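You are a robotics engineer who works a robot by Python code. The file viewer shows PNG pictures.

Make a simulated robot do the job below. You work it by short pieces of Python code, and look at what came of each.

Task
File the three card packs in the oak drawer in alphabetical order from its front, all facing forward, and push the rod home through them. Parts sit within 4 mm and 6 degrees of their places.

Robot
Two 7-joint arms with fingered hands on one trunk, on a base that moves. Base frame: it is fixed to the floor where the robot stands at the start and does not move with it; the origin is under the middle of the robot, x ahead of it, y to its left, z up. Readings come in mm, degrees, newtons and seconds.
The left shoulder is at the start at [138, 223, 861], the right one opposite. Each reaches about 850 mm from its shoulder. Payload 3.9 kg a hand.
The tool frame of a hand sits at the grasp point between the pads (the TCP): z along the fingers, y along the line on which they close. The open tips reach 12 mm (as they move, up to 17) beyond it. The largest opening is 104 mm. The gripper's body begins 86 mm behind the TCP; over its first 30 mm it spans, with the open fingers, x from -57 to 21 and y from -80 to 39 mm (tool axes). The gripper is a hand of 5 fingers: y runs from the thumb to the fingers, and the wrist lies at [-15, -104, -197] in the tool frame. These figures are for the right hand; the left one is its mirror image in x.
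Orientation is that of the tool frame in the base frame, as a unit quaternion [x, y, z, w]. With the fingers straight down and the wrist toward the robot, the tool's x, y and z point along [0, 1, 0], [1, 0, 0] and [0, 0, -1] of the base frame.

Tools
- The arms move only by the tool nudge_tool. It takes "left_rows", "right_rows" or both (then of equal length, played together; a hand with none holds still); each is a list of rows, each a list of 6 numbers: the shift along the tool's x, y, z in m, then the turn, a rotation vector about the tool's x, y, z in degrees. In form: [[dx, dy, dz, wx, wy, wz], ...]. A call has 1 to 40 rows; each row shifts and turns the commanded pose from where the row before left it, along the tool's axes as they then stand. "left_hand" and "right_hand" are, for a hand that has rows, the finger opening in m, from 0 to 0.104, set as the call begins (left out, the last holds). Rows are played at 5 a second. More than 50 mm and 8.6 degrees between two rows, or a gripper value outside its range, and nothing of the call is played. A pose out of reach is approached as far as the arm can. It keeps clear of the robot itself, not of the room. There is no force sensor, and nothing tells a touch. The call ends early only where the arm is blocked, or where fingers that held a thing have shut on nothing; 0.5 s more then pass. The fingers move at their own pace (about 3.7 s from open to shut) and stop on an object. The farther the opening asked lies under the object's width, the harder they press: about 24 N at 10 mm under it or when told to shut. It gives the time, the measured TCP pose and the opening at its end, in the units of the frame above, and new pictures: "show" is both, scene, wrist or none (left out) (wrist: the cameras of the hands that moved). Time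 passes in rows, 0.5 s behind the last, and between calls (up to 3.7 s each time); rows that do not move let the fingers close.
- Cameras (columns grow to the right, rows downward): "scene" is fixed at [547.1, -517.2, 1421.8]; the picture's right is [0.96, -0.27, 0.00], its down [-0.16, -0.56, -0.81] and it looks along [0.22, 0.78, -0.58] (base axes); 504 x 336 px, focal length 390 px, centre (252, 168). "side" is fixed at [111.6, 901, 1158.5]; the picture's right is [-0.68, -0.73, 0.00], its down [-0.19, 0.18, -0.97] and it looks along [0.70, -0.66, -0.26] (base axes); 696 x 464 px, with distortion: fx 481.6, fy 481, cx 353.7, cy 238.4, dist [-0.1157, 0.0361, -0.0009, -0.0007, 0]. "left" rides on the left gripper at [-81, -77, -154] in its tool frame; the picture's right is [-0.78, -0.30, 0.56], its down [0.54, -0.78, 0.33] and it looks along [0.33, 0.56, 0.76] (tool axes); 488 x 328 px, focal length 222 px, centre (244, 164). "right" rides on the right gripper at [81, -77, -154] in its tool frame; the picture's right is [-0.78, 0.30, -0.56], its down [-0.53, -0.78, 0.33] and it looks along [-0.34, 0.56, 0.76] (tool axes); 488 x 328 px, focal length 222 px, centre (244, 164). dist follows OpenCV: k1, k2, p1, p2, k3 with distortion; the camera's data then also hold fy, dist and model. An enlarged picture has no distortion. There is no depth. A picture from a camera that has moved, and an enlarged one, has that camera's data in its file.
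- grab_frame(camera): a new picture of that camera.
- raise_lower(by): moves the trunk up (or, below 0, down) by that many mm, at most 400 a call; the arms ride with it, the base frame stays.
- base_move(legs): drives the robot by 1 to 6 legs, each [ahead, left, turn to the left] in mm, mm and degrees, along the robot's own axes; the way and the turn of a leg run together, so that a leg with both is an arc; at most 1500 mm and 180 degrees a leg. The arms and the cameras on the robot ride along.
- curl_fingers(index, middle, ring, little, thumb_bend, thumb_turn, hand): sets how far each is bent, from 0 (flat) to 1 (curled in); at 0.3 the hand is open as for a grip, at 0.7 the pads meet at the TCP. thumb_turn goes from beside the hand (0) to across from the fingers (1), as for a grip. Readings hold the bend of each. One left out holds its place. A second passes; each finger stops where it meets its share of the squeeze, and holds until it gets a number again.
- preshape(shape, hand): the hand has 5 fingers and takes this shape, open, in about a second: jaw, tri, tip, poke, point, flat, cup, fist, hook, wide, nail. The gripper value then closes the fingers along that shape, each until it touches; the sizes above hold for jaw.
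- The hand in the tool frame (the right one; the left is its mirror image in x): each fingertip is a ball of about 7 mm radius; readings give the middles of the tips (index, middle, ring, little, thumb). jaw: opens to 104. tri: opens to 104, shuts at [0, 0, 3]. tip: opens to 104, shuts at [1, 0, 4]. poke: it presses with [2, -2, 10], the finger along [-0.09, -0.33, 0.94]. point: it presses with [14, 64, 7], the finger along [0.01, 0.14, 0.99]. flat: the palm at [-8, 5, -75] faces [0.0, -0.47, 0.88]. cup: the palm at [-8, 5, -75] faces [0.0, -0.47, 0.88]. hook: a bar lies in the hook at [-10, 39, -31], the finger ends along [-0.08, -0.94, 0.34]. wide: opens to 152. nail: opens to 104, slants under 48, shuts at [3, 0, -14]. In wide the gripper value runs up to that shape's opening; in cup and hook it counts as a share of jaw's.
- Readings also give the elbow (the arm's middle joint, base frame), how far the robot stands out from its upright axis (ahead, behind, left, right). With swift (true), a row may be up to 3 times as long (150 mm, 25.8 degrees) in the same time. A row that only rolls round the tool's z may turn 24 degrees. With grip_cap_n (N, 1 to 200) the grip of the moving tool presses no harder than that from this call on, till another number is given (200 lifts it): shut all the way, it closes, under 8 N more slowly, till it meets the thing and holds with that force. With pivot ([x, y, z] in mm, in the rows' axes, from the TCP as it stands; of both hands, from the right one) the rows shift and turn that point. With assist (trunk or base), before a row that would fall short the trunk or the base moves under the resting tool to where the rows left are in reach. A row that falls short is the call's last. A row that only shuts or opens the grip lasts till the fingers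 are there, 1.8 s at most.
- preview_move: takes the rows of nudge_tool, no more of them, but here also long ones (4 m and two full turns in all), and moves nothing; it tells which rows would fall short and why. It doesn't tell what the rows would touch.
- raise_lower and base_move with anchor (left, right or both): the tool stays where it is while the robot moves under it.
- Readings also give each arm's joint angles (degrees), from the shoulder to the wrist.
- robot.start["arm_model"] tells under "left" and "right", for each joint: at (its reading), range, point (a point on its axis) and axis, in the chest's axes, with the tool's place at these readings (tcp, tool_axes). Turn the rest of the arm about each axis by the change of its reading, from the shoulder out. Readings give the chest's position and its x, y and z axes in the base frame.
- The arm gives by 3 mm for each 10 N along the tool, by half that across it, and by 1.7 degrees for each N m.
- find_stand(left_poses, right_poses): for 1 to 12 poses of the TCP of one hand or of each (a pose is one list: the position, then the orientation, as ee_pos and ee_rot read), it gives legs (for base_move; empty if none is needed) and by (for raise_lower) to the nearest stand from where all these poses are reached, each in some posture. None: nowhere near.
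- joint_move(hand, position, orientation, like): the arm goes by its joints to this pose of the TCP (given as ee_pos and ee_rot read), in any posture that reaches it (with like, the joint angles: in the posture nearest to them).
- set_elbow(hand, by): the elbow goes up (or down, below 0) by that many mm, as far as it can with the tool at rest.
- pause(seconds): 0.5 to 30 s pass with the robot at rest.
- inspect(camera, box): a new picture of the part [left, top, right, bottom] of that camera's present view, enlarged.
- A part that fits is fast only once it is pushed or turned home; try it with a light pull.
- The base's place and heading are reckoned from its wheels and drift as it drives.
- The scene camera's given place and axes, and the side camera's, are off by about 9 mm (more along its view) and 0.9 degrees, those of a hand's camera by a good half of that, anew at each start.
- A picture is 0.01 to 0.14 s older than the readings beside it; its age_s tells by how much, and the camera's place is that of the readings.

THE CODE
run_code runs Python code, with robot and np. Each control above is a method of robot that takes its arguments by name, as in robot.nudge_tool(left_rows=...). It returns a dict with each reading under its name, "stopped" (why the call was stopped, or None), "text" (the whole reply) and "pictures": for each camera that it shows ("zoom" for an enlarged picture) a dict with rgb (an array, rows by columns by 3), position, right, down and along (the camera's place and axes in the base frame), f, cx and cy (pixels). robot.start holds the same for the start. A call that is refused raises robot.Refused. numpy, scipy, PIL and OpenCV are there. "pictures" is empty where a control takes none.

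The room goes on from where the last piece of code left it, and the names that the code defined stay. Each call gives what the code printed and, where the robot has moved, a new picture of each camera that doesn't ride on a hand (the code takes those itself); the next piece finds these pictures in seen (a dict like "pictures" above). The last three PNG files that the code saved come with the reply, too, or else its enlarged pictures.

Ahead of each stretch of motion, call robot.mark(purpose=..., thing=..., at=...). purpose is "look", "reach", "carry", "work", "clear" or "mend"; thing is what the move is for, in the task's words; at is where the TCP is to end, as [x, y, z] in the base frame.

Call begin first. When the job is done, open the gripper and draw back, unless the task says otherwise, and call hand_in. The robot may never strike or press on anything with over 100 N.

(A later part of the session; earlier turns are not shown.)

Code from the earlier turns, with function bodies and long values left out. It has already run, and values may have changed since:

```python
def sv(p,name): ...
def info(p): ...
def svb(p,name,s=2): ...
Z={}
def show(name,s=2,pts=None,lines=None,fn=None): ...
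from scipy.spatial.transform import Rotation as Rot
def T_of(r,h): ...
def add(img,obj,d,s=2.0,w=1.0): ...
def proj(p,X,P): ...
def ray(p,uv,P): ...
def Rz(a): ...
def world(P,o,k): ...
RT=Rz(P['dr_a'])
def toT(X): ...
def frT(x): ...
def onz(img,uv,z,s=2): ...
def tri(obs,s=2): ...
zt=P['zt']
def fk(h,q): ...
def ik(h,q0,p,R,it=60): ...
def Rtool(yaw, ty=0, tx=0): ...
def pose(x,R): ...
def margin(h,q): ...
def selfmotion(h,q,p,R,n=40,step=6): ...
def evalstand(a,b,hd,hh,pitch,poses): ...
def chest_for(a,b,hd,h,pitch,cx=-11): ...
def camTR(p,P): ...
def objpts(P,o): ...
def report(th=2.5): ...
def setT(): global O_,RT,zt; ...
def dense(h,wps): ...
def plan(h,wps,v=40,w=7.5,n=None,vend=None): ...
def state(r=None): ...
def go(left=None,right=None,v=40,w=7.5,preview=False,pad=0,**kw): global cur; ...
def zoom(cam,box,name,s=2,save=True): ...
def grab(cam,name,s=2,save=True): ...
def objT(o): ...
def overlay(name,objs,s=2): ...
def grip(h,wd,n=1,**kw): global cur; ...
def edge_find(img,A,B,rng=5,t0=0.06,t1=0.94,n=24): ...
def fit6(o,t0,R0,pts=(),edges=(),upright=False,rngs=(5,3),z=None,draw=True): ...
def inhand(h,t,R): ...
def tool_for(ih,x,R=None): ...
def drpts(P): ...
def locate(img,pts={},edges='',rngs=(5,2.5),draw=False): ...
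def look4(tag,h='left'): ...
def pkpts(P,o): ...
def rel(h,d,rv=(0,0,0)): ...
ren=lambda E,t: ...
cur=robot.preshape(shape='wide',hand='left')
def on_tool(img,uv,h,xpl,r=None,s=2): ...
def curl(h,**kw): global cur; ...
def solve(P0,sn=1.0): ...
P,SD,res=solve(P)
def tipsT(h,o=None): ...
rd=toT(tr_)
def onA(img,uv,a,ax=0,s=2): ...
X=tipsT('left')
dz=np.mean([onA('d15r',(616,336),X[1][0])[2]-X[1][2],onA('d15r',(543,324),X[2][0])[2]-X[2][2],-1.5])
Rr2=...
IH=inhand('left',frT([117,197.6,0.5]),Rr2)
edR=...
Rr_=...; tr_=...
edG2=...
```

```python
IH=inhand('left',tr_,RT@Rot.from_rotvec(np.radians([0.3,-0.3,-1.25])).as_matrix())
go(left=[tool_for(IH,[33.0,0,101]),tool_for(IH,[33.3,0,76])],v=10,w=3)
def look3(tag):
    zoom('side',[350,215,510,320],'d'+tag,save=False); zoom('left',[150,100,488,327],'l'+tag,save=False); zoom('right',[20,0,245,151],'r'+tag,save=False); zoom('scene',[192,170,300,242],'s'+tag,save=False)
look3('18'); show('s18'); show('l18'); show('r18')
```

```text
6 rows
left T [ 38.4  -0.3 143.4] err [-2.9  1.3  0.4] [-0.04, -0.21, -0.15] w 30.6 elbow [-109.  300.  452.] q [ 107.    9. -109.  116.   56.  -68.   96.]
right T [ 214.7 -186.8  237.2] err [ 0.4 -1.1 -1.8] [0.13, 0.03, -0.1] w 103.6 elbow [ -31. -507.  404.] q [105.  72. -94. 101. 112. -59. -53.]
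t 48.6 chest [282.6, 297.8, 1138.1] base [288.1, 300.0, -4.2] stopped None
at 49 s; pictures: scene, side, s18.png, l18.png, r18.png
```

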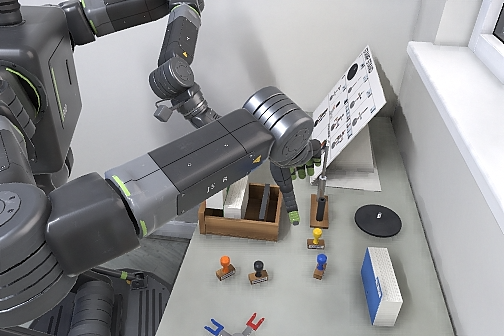

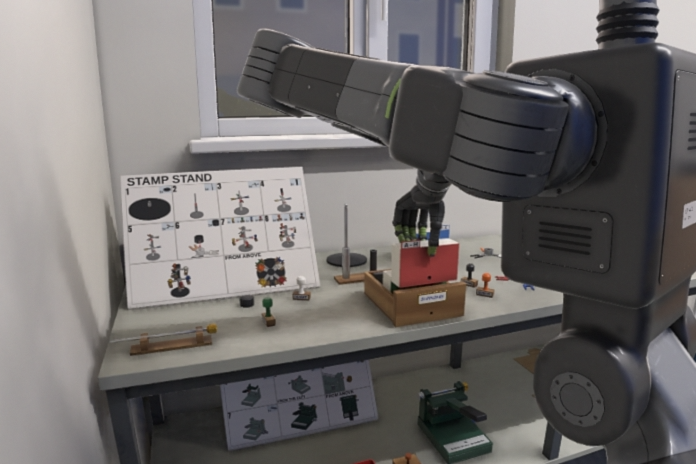

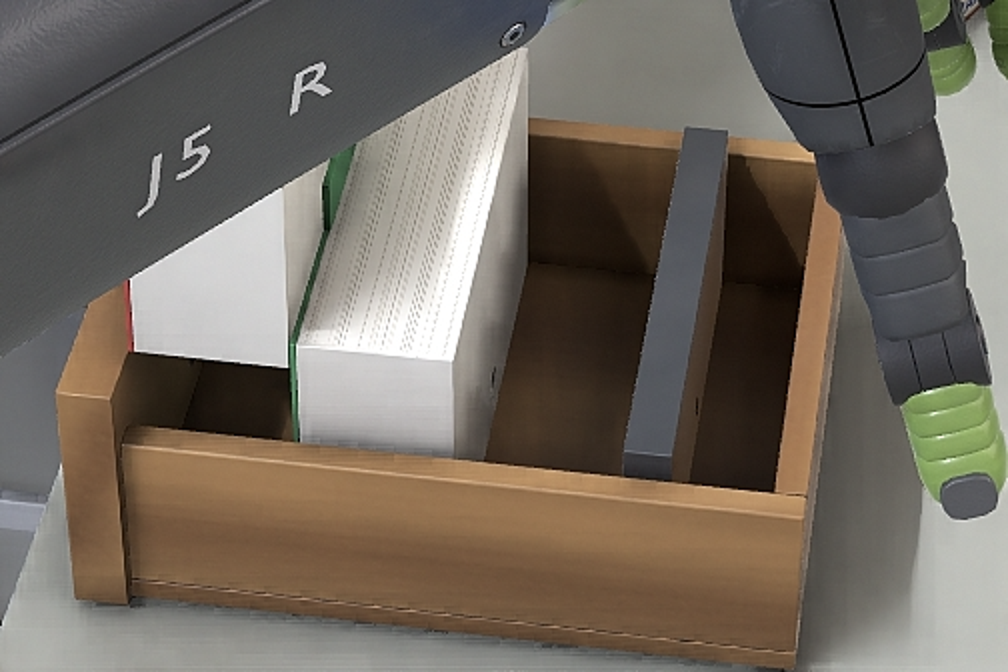

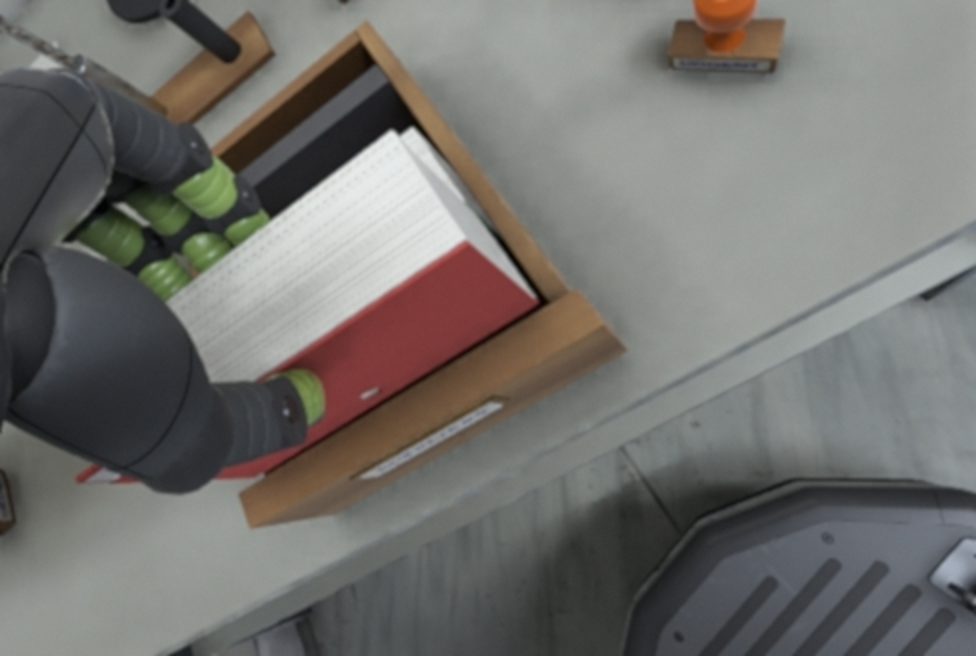

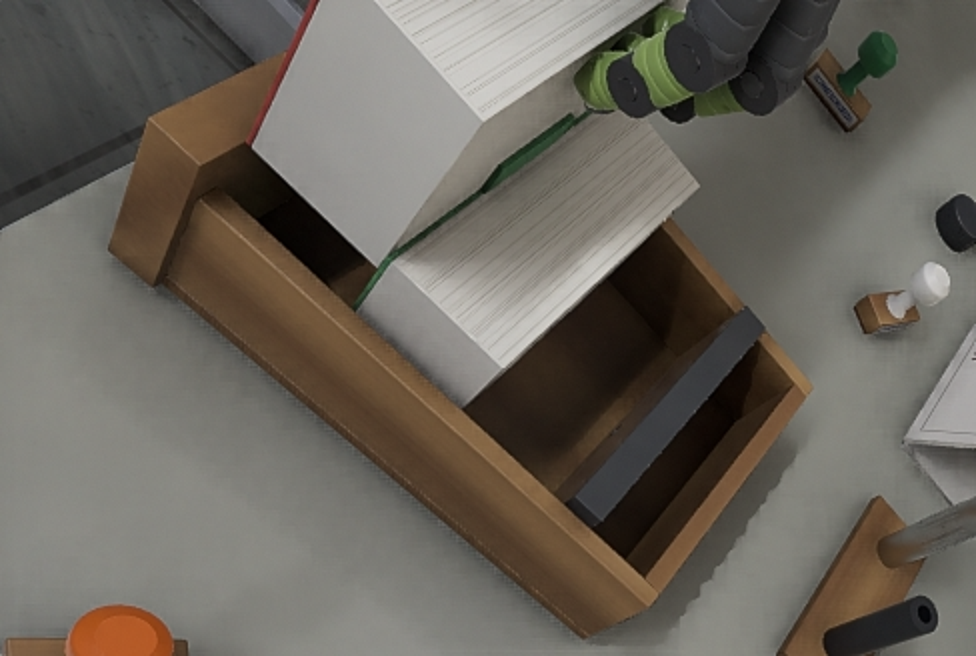

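```python
RE2='FTR-FTL:0.03:0.2 BTR-BTL:0.02:0.09 FTR-FBR wRfi-wRbi wRbo-wLbo fBR-fBL wRbo-wRbb'
LE2='BTR-BTL:0.03:0.97 wRfi-wRbi wRfo-wRbo BTL-FTL wRbo-wLbo:0.05:0.5 BTR-FTR'
locate('r18',dict(FTR=(149,117),BTR=(200,165),FBR=(108,249),wRbo=(649,606),wLbo=(813,386)),RE2)
locate('l18',dict(FTR=(606,323),BTR=(576,290),FBR=(626,350),BTL=(239,494),FTL=(251,529),wRbo=(365,21)),LE2,rngs=(2.5,2))
edR=[('d','TFL-BFL TFR-BFR BFL-BFR TFL-TFR:0.65:0.97'),('r','BCR-BBR TCR-BCR:0.3:0.97 TBR-TBL:0.02:0.25'),('l','TBR-TBL:0.03:0.35 BFR-BFL:0.03:0.6 TCR-BCR TCR-TCL:0.03:0.4'),('s','BCR-BBR TCR-BCR:0.7:0.97')]
tr_,Rr_=fit6('red',frT([33.3,0,76]),RT,pts=[('s18',dict(BFR=(128,350),BBR=(287,366))),('r18',dict(BFR=(247,141),TBR=(483,121))),('l18',dict(TBR=(393,129),TFR=(470,244),BFR=(541,303),hole=(370,394)))],edges=ren(edR,'18'),rngs=(3,2),draw=False)
zoom('left',[300,178,372,226],'l18a'); zoom('left',[222,226,294,274],'l18b'); zoom('scene',[196,186,250,222],'s18a')
```

```text
r18 offset T [-1.12, 0.56, -1.4] [-0.04, 0.1, -0.05] edges 7 rms 0.51
l18 offset T [0.82, -0.43, -0.47] [-0.08, -0.04, -0.21] edges 6 rms 0.92
red T [34.43, 0.43, 75.82] rot [0.16, 0.83, 0.23] edges 13 rms 0.88 sd [0.17, 0.22, 0.13, 0.16, 0.12, 0.15]
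at 49 s; pictures: l18a.png, l18b.png, s18a.png
```

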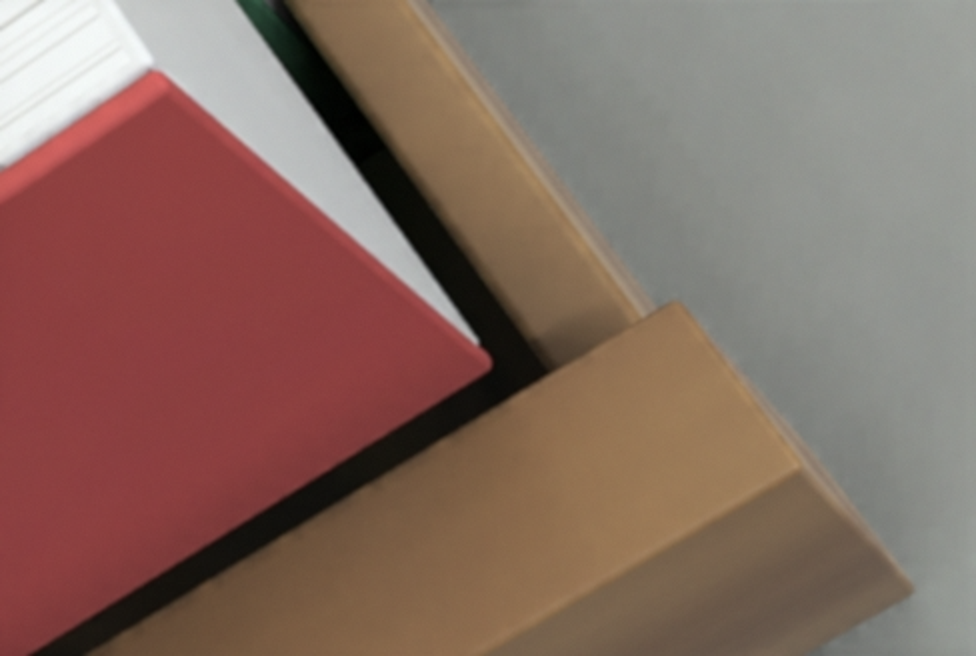

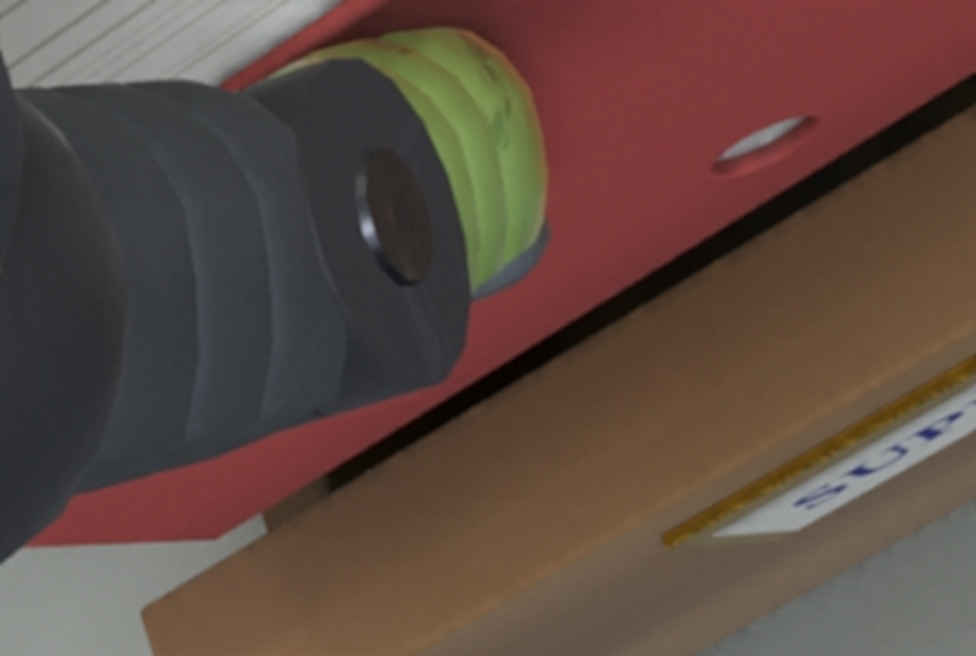

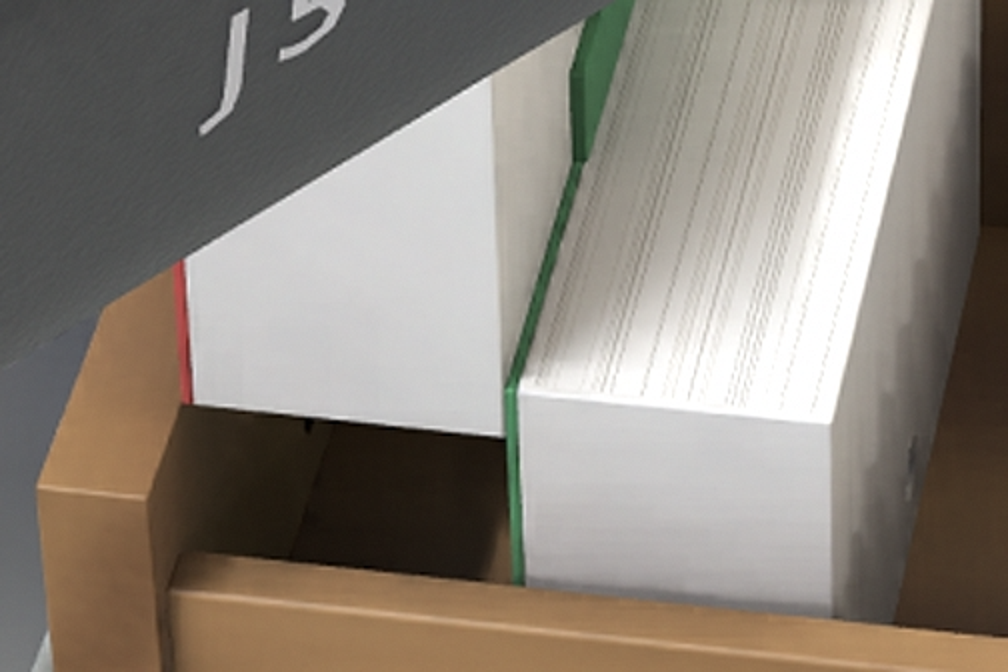

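```python
IH=inhand('left',tr_,RT@Rot.from_rotvec(np.radians([0.1,0.5,0.2])).as_matrix())
print('tab top',onA('d9r',(1266,479),55.5))
go(left=[tool_for(IH,[34.4,0.1,66]),tool_for(IH,[34.4,0,43.5])],v=8,w=3)
look3('19'); locate('r19',dict(FTR=(149,117),BTR=(200,165),FBR=(108,249),wRbo=(649,606),wLbo=(813,386)),RE2)
edR=[('d','TFL-BFL:0.03:0.6 TFR-BFR:0.03:0.6 TFL-TFR:0.65:0.97'),('r','TFR-TBR TCR-BCR:0.03:0.7 TBR-TBL:0.02:0.25 TCR-TCL:0.03:0.25')]
tr_,Rr_=fit6('red',frT([34.4,0,43.5]),RT,edges=ren(edR,'19'),rngs=(5,2),draw=False); show('r19'); show('s19'); show('d19'); print(tipsT('left'))
```

```text
tab top [55.5 20.2 97.4]
6 rows
left T [ 38.7   0.9 109.6] err [-2.   2.7 -1.1] [0.18, 0.07, 0.04] w 29.9 elbow [-101.  296.  433.] q [ 103.    8. -113.  115.   49.  -67.   98.]
right T [ 214.5 -187.3  237.9] err [ 0.2 -1.6 -1.1] [0.13, 0.03, -0.1] w 103.6 elbow [ -33. -505.  404.] q [104.  72. -94. 101. 112. -59. -53.]
t 50.3 chest [282.6, 297.1, 1140.0] base [288.1, 300.0, -4.2] stopped None
r19 offset T [-0.2, 1.53, -2.49] [-0.05, 0.1, -0.08] edges 7 rms 0.42
red T [34.8, 1.23, 42.12] rot [0.92, -0.15, -0.38] edges 7 rms 0.46 sd [0.35, 0.6, 0.25, 0.35, 0.24, 0.2]
[[ 59.6  -6.6 104.9]
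 [ 61.8  10.8 104.6]
 [ 61.4  26.5 108.5]
 [ 58.1  40.9 121.2]
 [ 10.3   2.3 107.3]]
at 50 s; pictures: scene, side, r19.png, s19.png, d19.png
```

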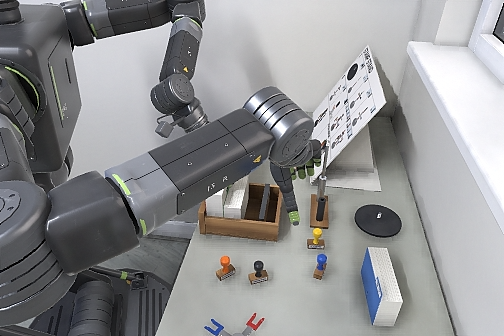

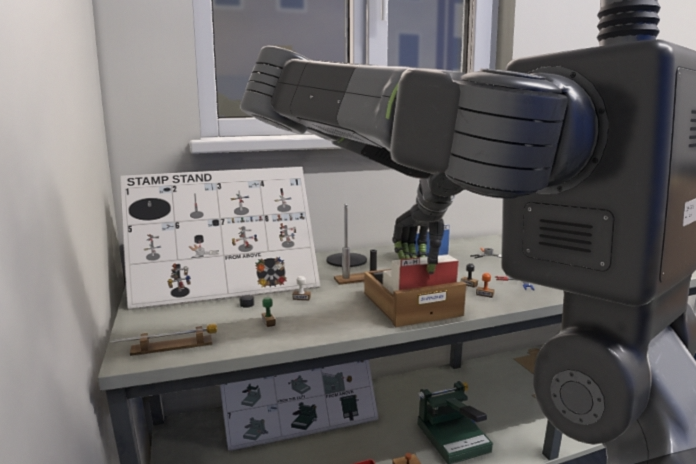

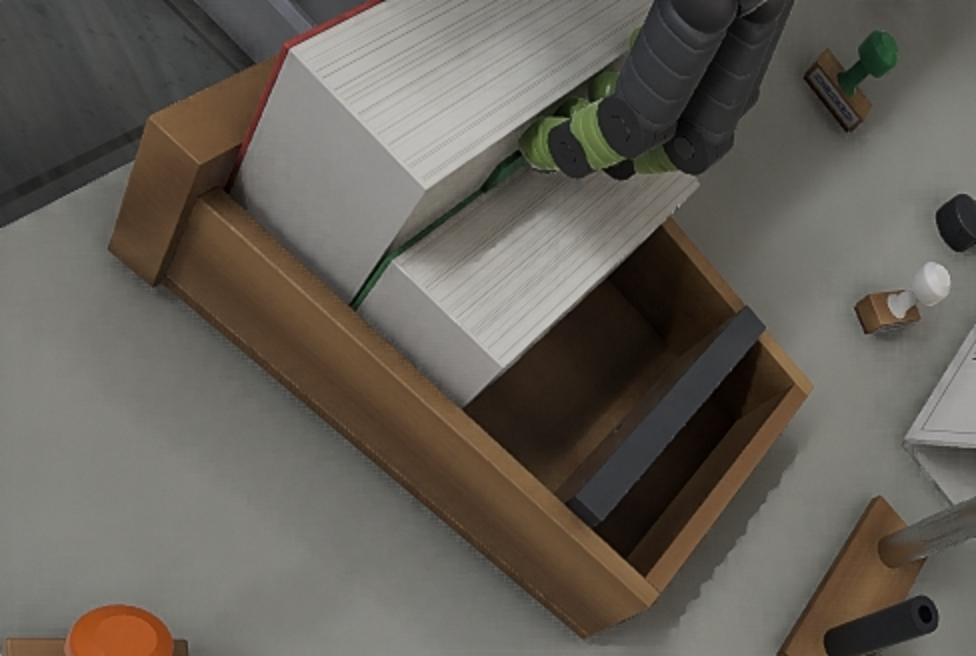

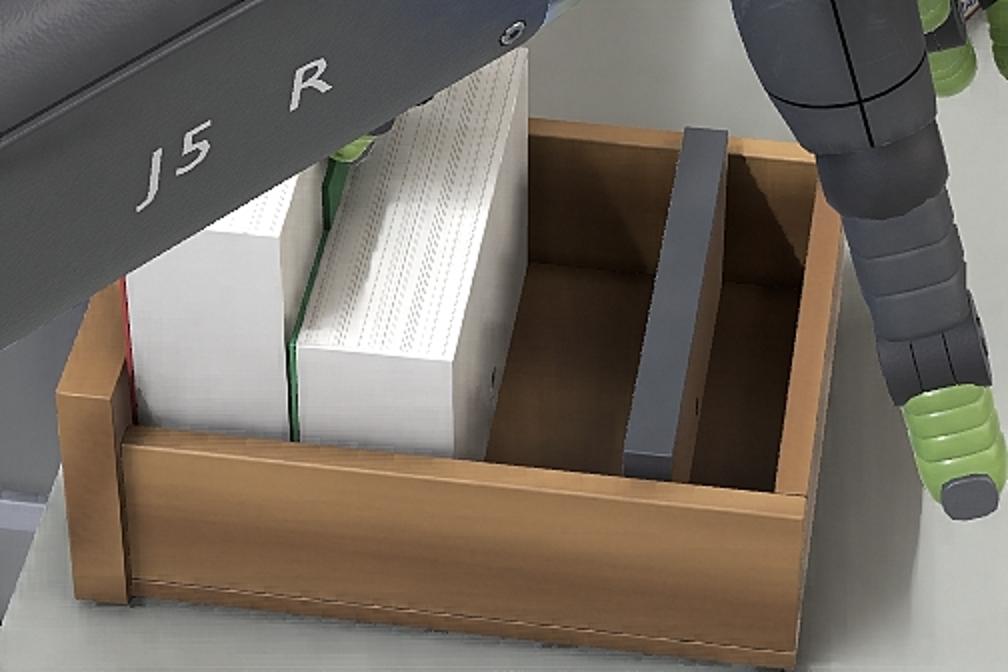

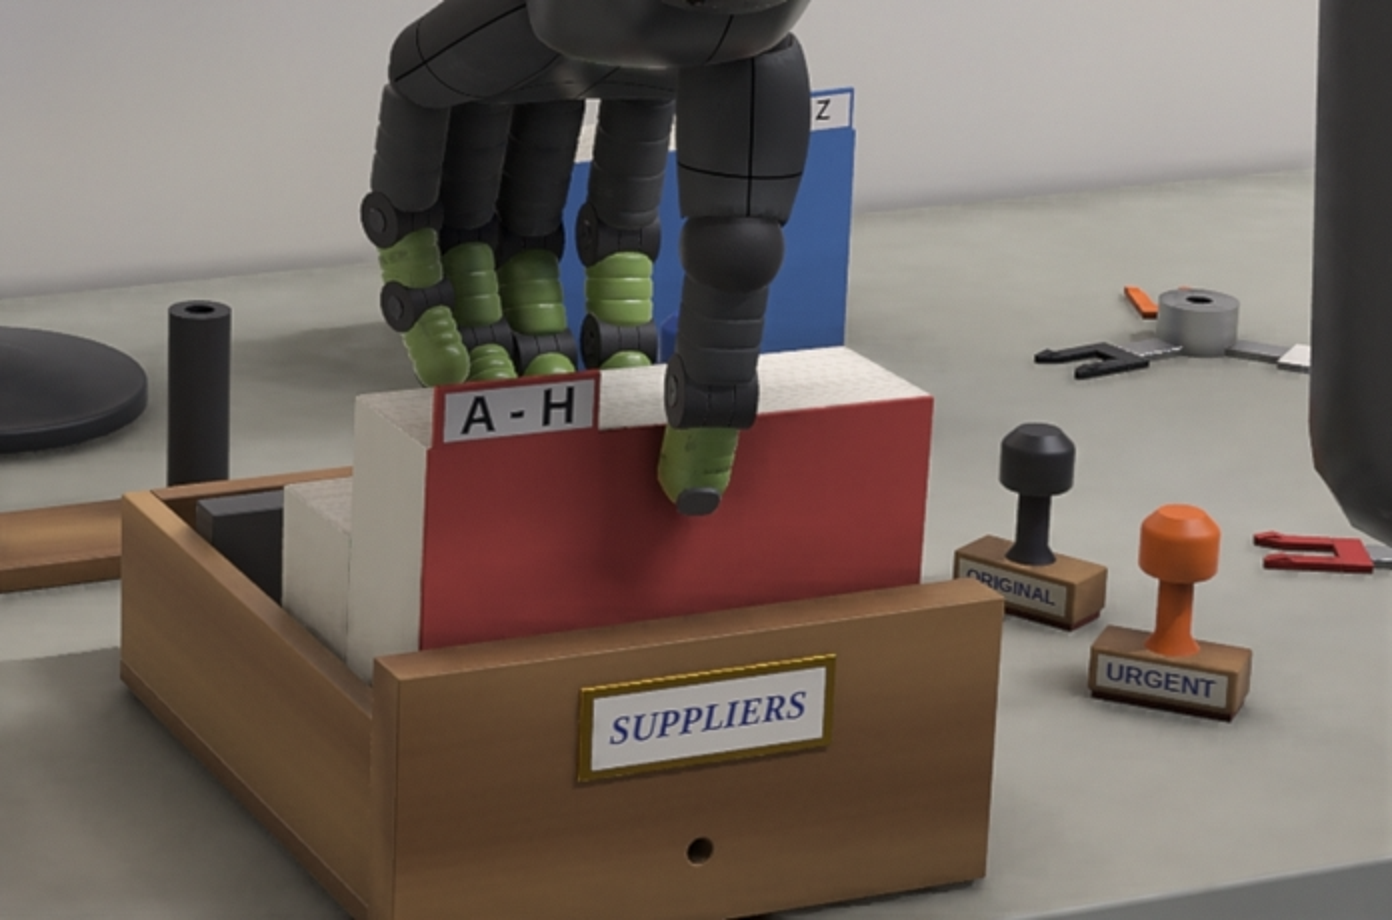

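```python
grip('left',0.034,2,grip_cap_n=1)
look3('20'); show('r20'); show('d20')
```

```text
left T [ 38.8   1.  110.1] err [-1.9  2.9 -0.6] [0.28, 0.0, 0.04] w 32.0 elbow [-102.  299.  429.] q [ 103.    8. -113.  115.   49.  -67.   98.]
right T [ 214.4 -187.5  238.3] err [ 0.1 -1.8 -0.7] [0.13, 0.03, -0.1] w 103.6 elbow [ -33. -505.  404.] q [104.  72. -94. 101. 112. -59. -53.]
t 51.3 chest [282.4, 297.1, 1140.0] base [288.1, 300.0, -4.2] stopped None
[[-6.0, 25.0, 4.4], [10.3, 24.4, 4.4], [27.2, 23.6, 0.0], [43.4, 26.3, -12.1], [0.4, -25.2, 2.8]] [0.56, 0.57, 0.57, 0.58, 0.57, 1.0]
at 51 s; pictures: scene, side, r20.png, d20.png
```

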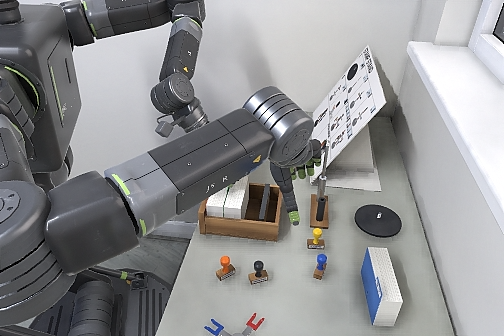

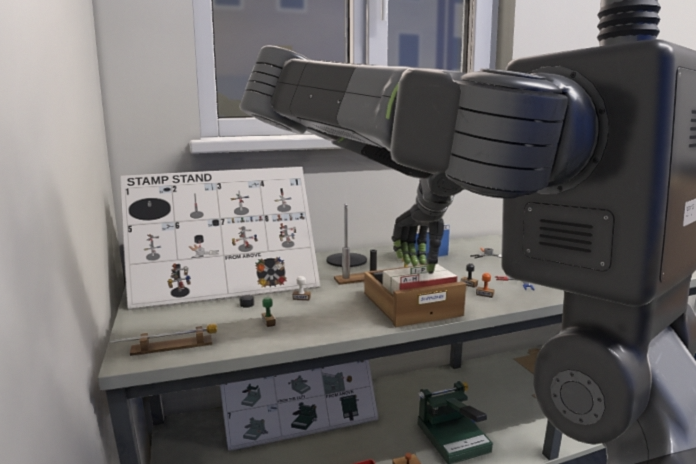

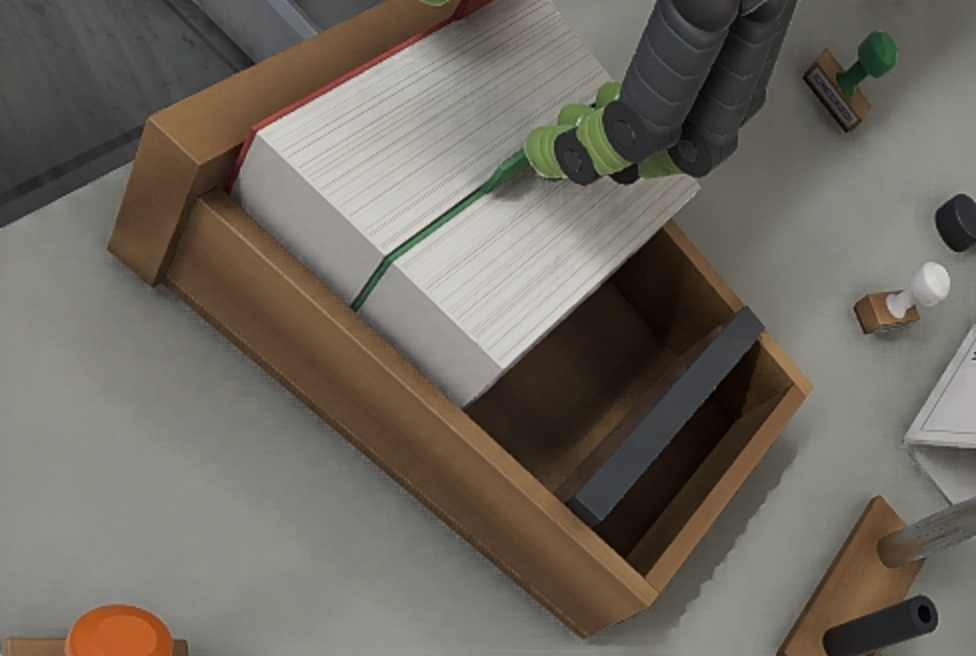

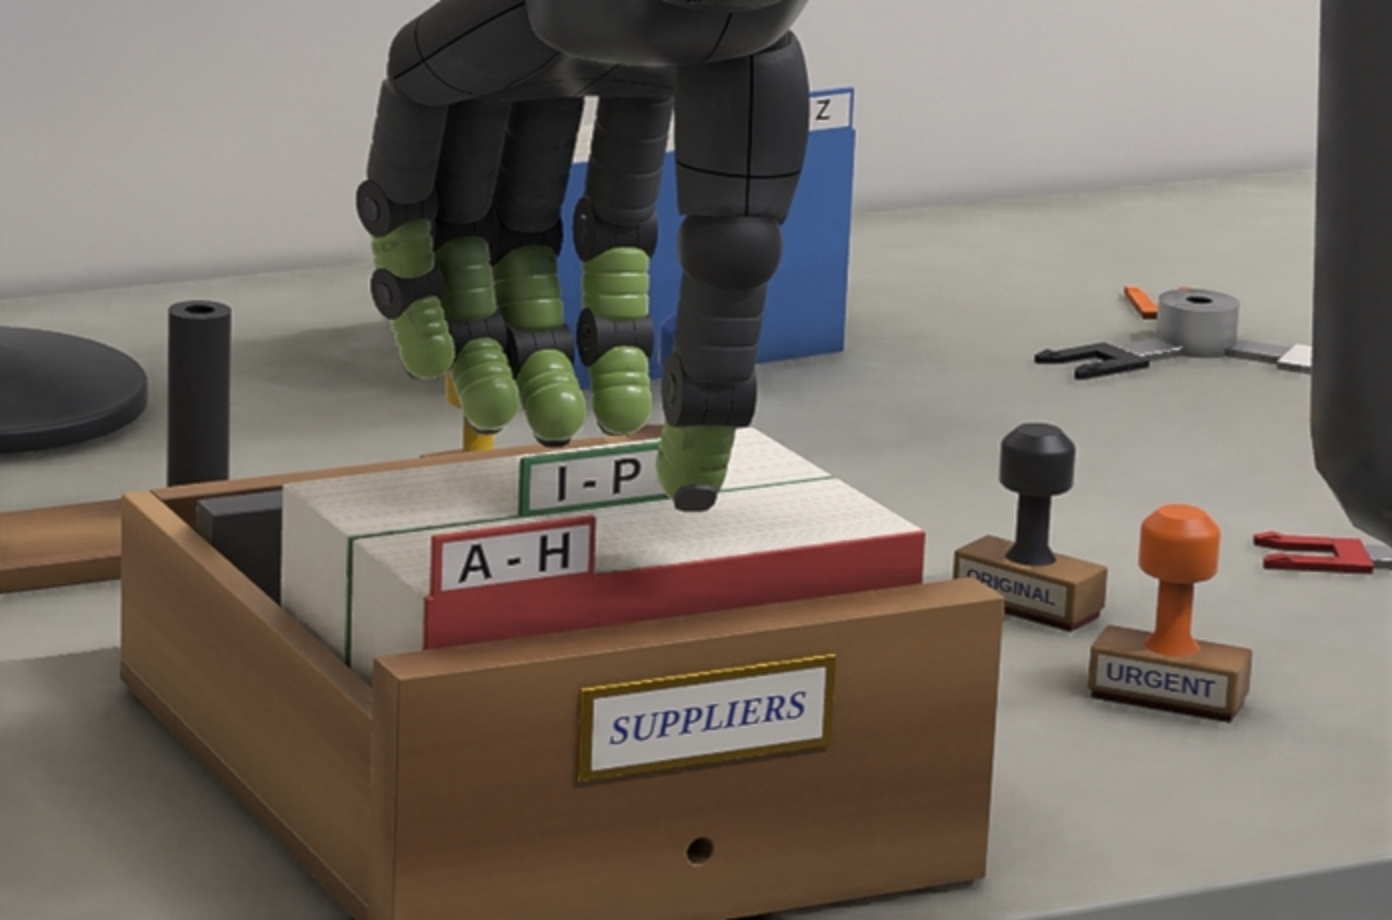

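```python
for n,o in [('tip',[('s_green',(314,209)),('d_green',(54,743)),('l2_g',(238,566)),('l4_g',(172,617))]),('knob end',[('s_green',(233,497)),('d_green',(1236,577)),('l2_g',(742,471))]),('knob base',[('d_green',(1128,589)),('l2_g',(681,481))]),('post in',[('d_green',(1012,612)),('l2_g',(626,544)),('l4_g',(771,325))])]:
    X,e=tri(o); print(n,toT(X),e)
    if n=='tip': rod_tip=toT(X)
    if n=='knob end': rod_end=toT(X)
    if n=='knob base': rod_kb=toT(X)
zoom('scene',[315,240,453,332],'s20b',save=False)
bl,ba=objT('blue'); fit6('blue',frT(bl),RT@Rz(ba),edges=[('s20b','TBR-TBL TFL-TBL BFL-BFR TFL-BFL TBR-BBR TCL-TCR:0.03:0.5')],upright=True,z=zt,draw=False)
robot.mark(purpose='reach',thing='card pack Q-Z',at=[float(v) for v in frT([bl[0],bl[1],68])])
wl=[rel('left',[0,8,28]),(frT([50,250,140]),Rtool(0)),(frT([58,460,85]),Rtool(0))]
wr=[(frT([bl[0]-20,bl[1],140]),Rtool(ba+14,-2)),(frT([bl[0]+1,bl[1],102]),Rtool(ba+3.5))]
go(left=wl,right=wr,left_hand=0.034,right_hand=0.068,grip_cap_n=200)
grab('left','L21'); zoom('right',[50,110,340,305],'r21'); zoom('scene',[315,220,477,328],'s21b')
```

```text
tip [ 57.9 585.6  24.4] [0.3, 0.5, 0.7, 0.2]
knob end [ 57.6 403.2  24.7] [1.4, 0.9, 0.6]
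knob base [ 57.5 420.9  24.8] [0.5, 0.5]
post in [ 40.6 438.7  31.2] [0.4, 1.2, 1.3]
blue T [392.85, -191.74, 0.0] rot [0.0, 0.0, 5.13] edges 6 rms 0.9 sd [0.16, 0.21, 30.0, 30.0, 30.0, 0.11]
15 rows
left T [ 55.9 462.9  86.2] err [-2.1  2.9  1.2] [-0.03, -0.25, -0.4] w 31.1 elbow [-332.  483.  400.] q [ 102.   61. -120.   88.   90.  -30.    9.]
right T [ 392.  -192.2   99.9] err [-2.1 -0.5 -2.1] [0.0, 0.0, -0.15] w 70.0 elbow [  53. -393.  378.] q [  94.   48. -107.   68.   70.  -44.   45.]
t 55.0 chest [283.1, 300.2, 1138.8] base [288.1, 300.0, -4.2] stopped None
at 55 s; pictures: scene, side, L21.png, r21.png, s21b.png
```

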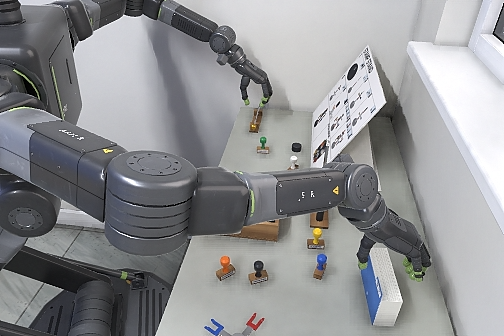

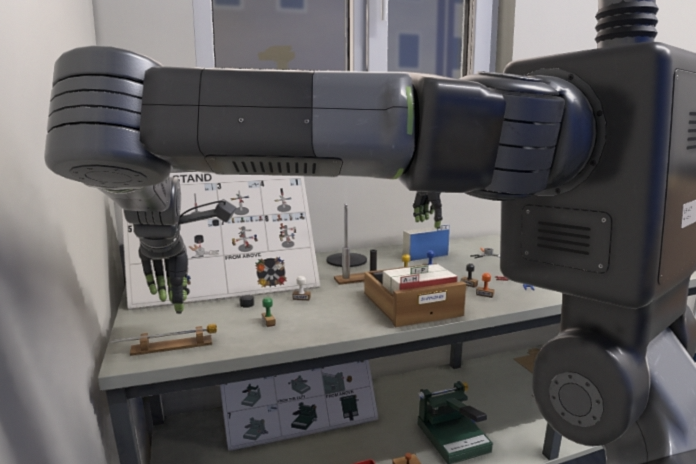

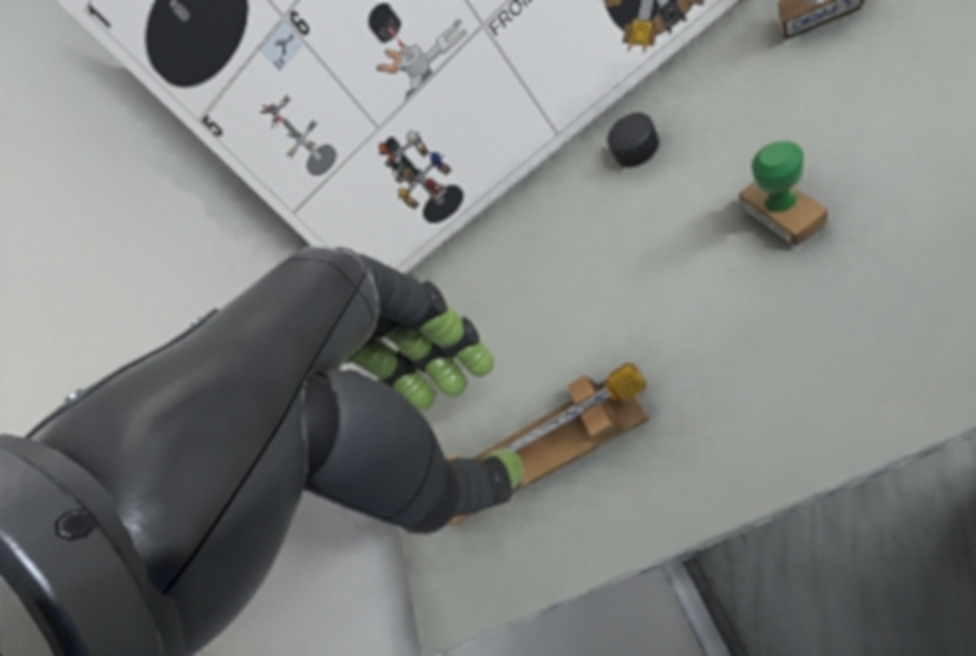

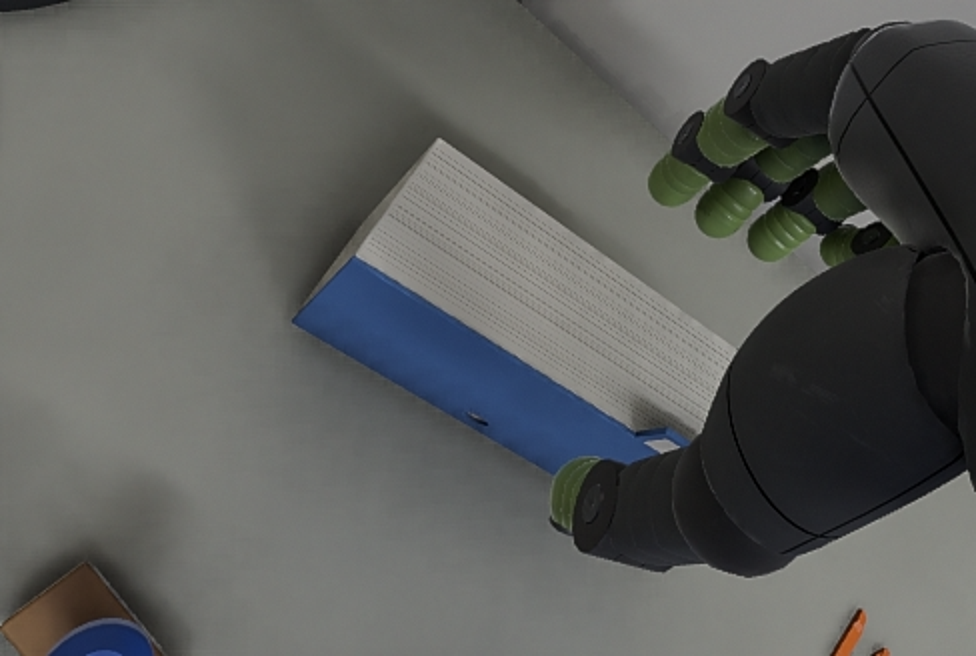

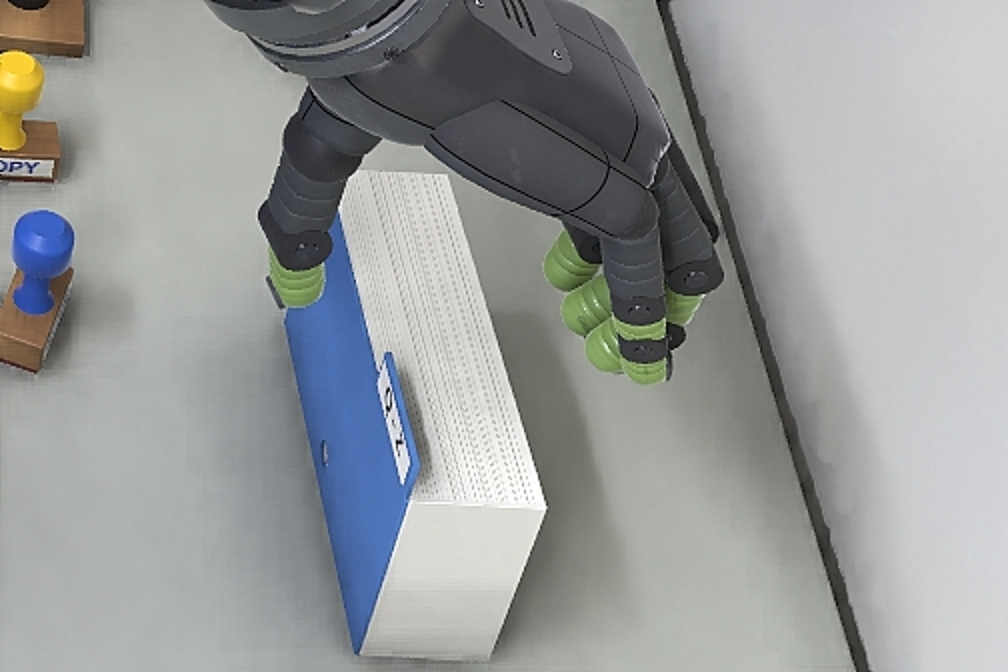

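```python
edBr='TBL-TBR:0.03:0.35 BFL-BFR:0.03:0.45 TCL-BCL TCL-TCR:0.03:0.4 TBL-BBL'
tb,Rb_=fit6('blue',frT(bl),RT@Rz(ba),pts=[('r21',dict(TBL=(439,138),TFL=(353,259),BFL=(291,321),hole=(477,418)))],edges=[('r21',edBr)],upright=True,rngs=(3,2),draw=False)
X=tipsT('right'); print((X-toT(tb))@Rz(ba)); print(X[0],onA('s21b',(568,266),X[0][1],1),X[4],onA('s21b',(297,283),X[4][1],1))
d=toT(tb)-toT(cur['right_ee_pos']); print(d)
if abs(toT(tb)[2])<4:
    go(right=[rel('right',[d[0]+1.5,d[1],(P['H']-10.5)-(np.mean(X[[0,1,4],2])-0.4*toT(tb)[2])])],v=20)
    grip('right',0.024,2)
    zoom('right',[50,110,340,305],'r22',save=False); zoom('scene',[315,220,477,328],'s22b')
    tb,Rb_=fit6('blue',tb,Rb_,edges=[('r22',edBr)],rngs=(8,3))
```

```text
blue T [391.22, -190.43, 2.17] rot [0.0, 0.0, 4.94] edges 5 rms 0.36 sd [0.35, 0.21, 0.88, 30.0, 30.0, 0.23]
[[ 41.1   6.6  93.7]
 [ 42.4 -10.4  93.4]
 [ 45.3 -26.6  97.4]
 [ 46.3 -41.4 111.8]
 [-41.3  -4.   94.6]]
[ 431.6 -180.2   95.9] [ 431.5 -180.2   96.7] [ 350.5 -198.1   96.8] [ 349.9 -198.1   95.4]
[ -0.8   1.7 -97.7]
4 rows
left T [ 56.2 463.   86. ] err [-1.8  3.   1. ] [-0.03, -0.25, -0.4] w 31.1 elbow [-332.  483.  400.] q [ 102.   61. -120.   88.   89.  -30.    9.]
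right T [ 393.  -191.5   70.6] err [-1.8 -1.6 -1.4] [0.0, 0.0, -0.15] w 70.0 elbow [  53. -386.  365.] q [  90.   46. -106.   66.   68.  -42.   46.]
t 56.1 chest [283.4, 300.3, 1138.8] base [288.1, 300.0, -4.2] stopped None
left T [ 56.2 463.   86.1] err [-1.8  3.   1.1] [-0.03, -0.25, -0.4] w 31.1 elbow [-332.  483.  400.] q [ 102.   61. -120.   88.   89.  -30.    9.]
right T [ 392.9 -192.    70.3] err [-1.8 -2.1 -1.7] [-0.05, 0.16, -0.15] w 30.3 elbow [  55. -387.  361.] q [  90.   46. -106.   66.   68.  -42.   46.]
t 57.8 chest [283.5, 300.1, 1138.8] base [288.1, 300.0, -4.2] stopped None
[[5.0, 23.7, 3.9], [-10.1, 22.8, 3.9], [-27.9, 22.8, -0.6], [-43.3, 17.6, -12.2], [1.4, -26.2, 2.6]] [0.57, 0.58, 0.59, 0.63, 0.56, 1.0]
blue T [389.71, -191.15, 2.78] rot [-1.38, -0.1, 2.1] edges 5 rms 1.82 sd [0.38, 0.26, 0.88, 0.32, 0.24, 0.27]
at 58 s; pictures: scene, side, s22b.png, r22.png
```

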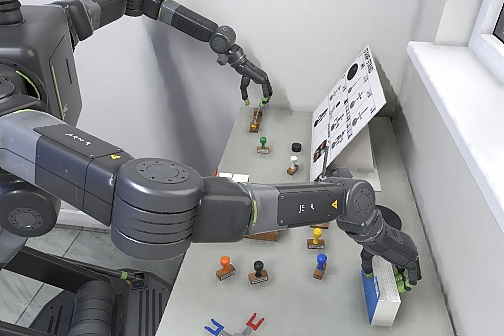

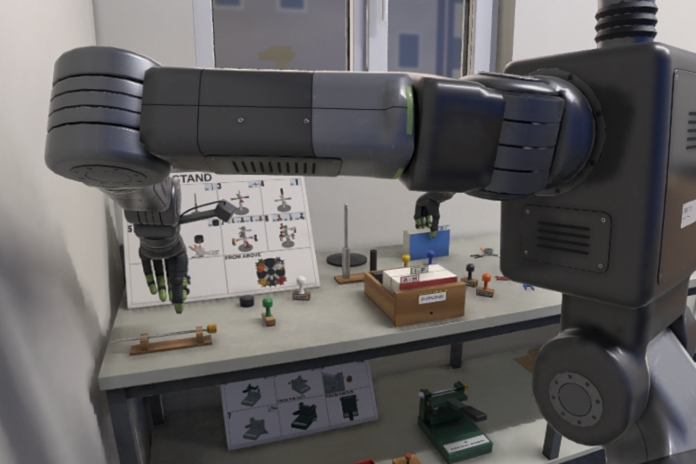

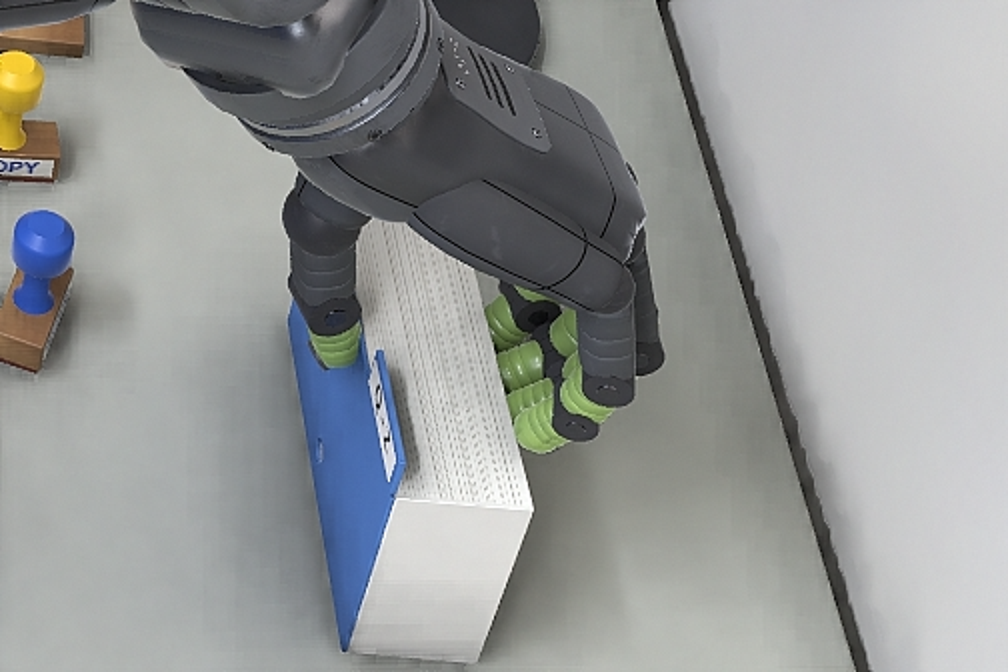

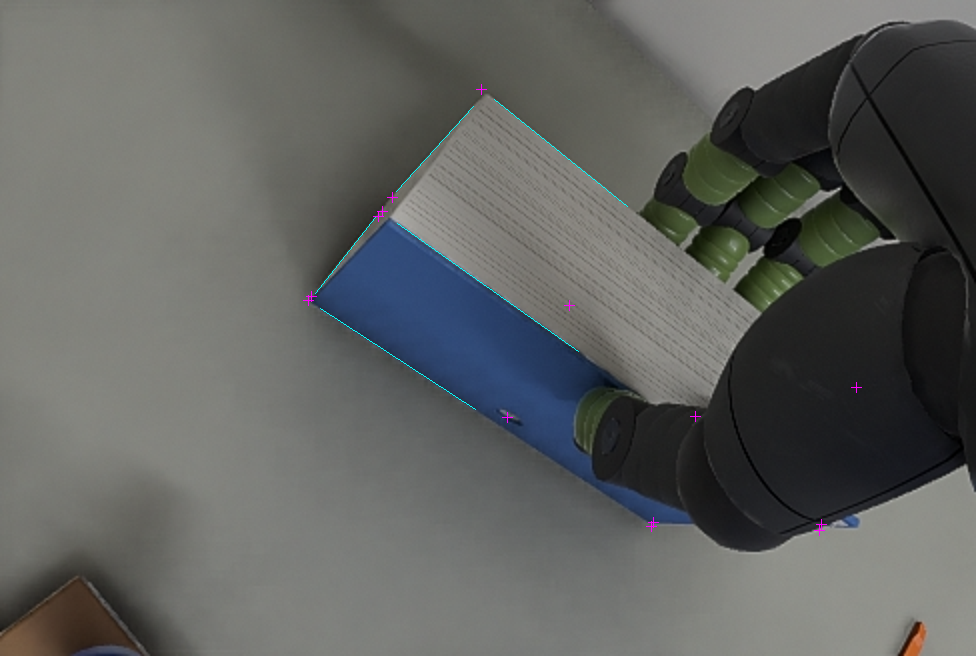

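```python
ptB=dict(TBL=(486,92),TFL=(385,221),BFL=(310,302),hole=(510,416))
tb,Rb_=fit6('blue',tb,Rb_,pts=[('r22',ptB),('s22b',dict(TBR=(533,511),BBR=(474,662),BFR=(343,651),TFR=(393,497)))],edges=[('r22',edBr)],rngs=(2.5,2),draw=False)
IH=inhand('right',tb,Rb_)
robot.mark(purpose='carry',thing='card pack Q-Z',at=[float(v) for v in tool_for(IH,[116.1,0,27])[0]])
go(right=[tool_for(IH,[386,-191,45],Rb_),tool_for(IH,[320,-178,100]),tool_for(IH,[180,-66,110]),tool_for(IH,[119,0,95])],v=36)
print(cur['right_fingertips'])
def look3(tag):
    zoom('side',[350,215,510,320],'d'+tag,save=False); zoom('right',[0,100,338,327],'r'+tag,save=False); zoom('scene',[192,156,312,236],'s'+tag,save=False)
look3('23'); show('d23'); show('r23'); show('s23')
```

```text
blue T [390.93, -191.09, -0.16] rot [-0.08, 0.26, 2.98] edges 5 rms 0.75 sd [0.27, 0.22, 0.66, 0.2, 0.22, 0.19]
14 rows
left T [ 55.7 462.3  85.1] err [-2.3  2.3  0.1] [-0.03, -0.25, -0.4] w 31.1 elbow [-330.  482.  405.] q [ 104.   61. -122.   88.   90.  -29.    9.]
right T [120.5   1.8 162.8] err [-2.1  0.9 -4.4] [0.33, 0.03, -0.2] w 29.9 elbow [  74. -317.  424.] q [ 103.   33. -105.  120.   55.  -86.  105.]
t 62.0 chest [284.3, 301.7, 1138.1] base [288.1, 300.0, -4.2] stopped None
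[[6.4, 23.3, 5.2], [-11.1, 22.3, 3.9], [-27.9, 22.8, -0.6], [-43.3, 17.6, -12.2], [0.9, -27.4, 3.2]]
at 62 s; pictures: scene, side, d23.png, r23.png, s23.png
```

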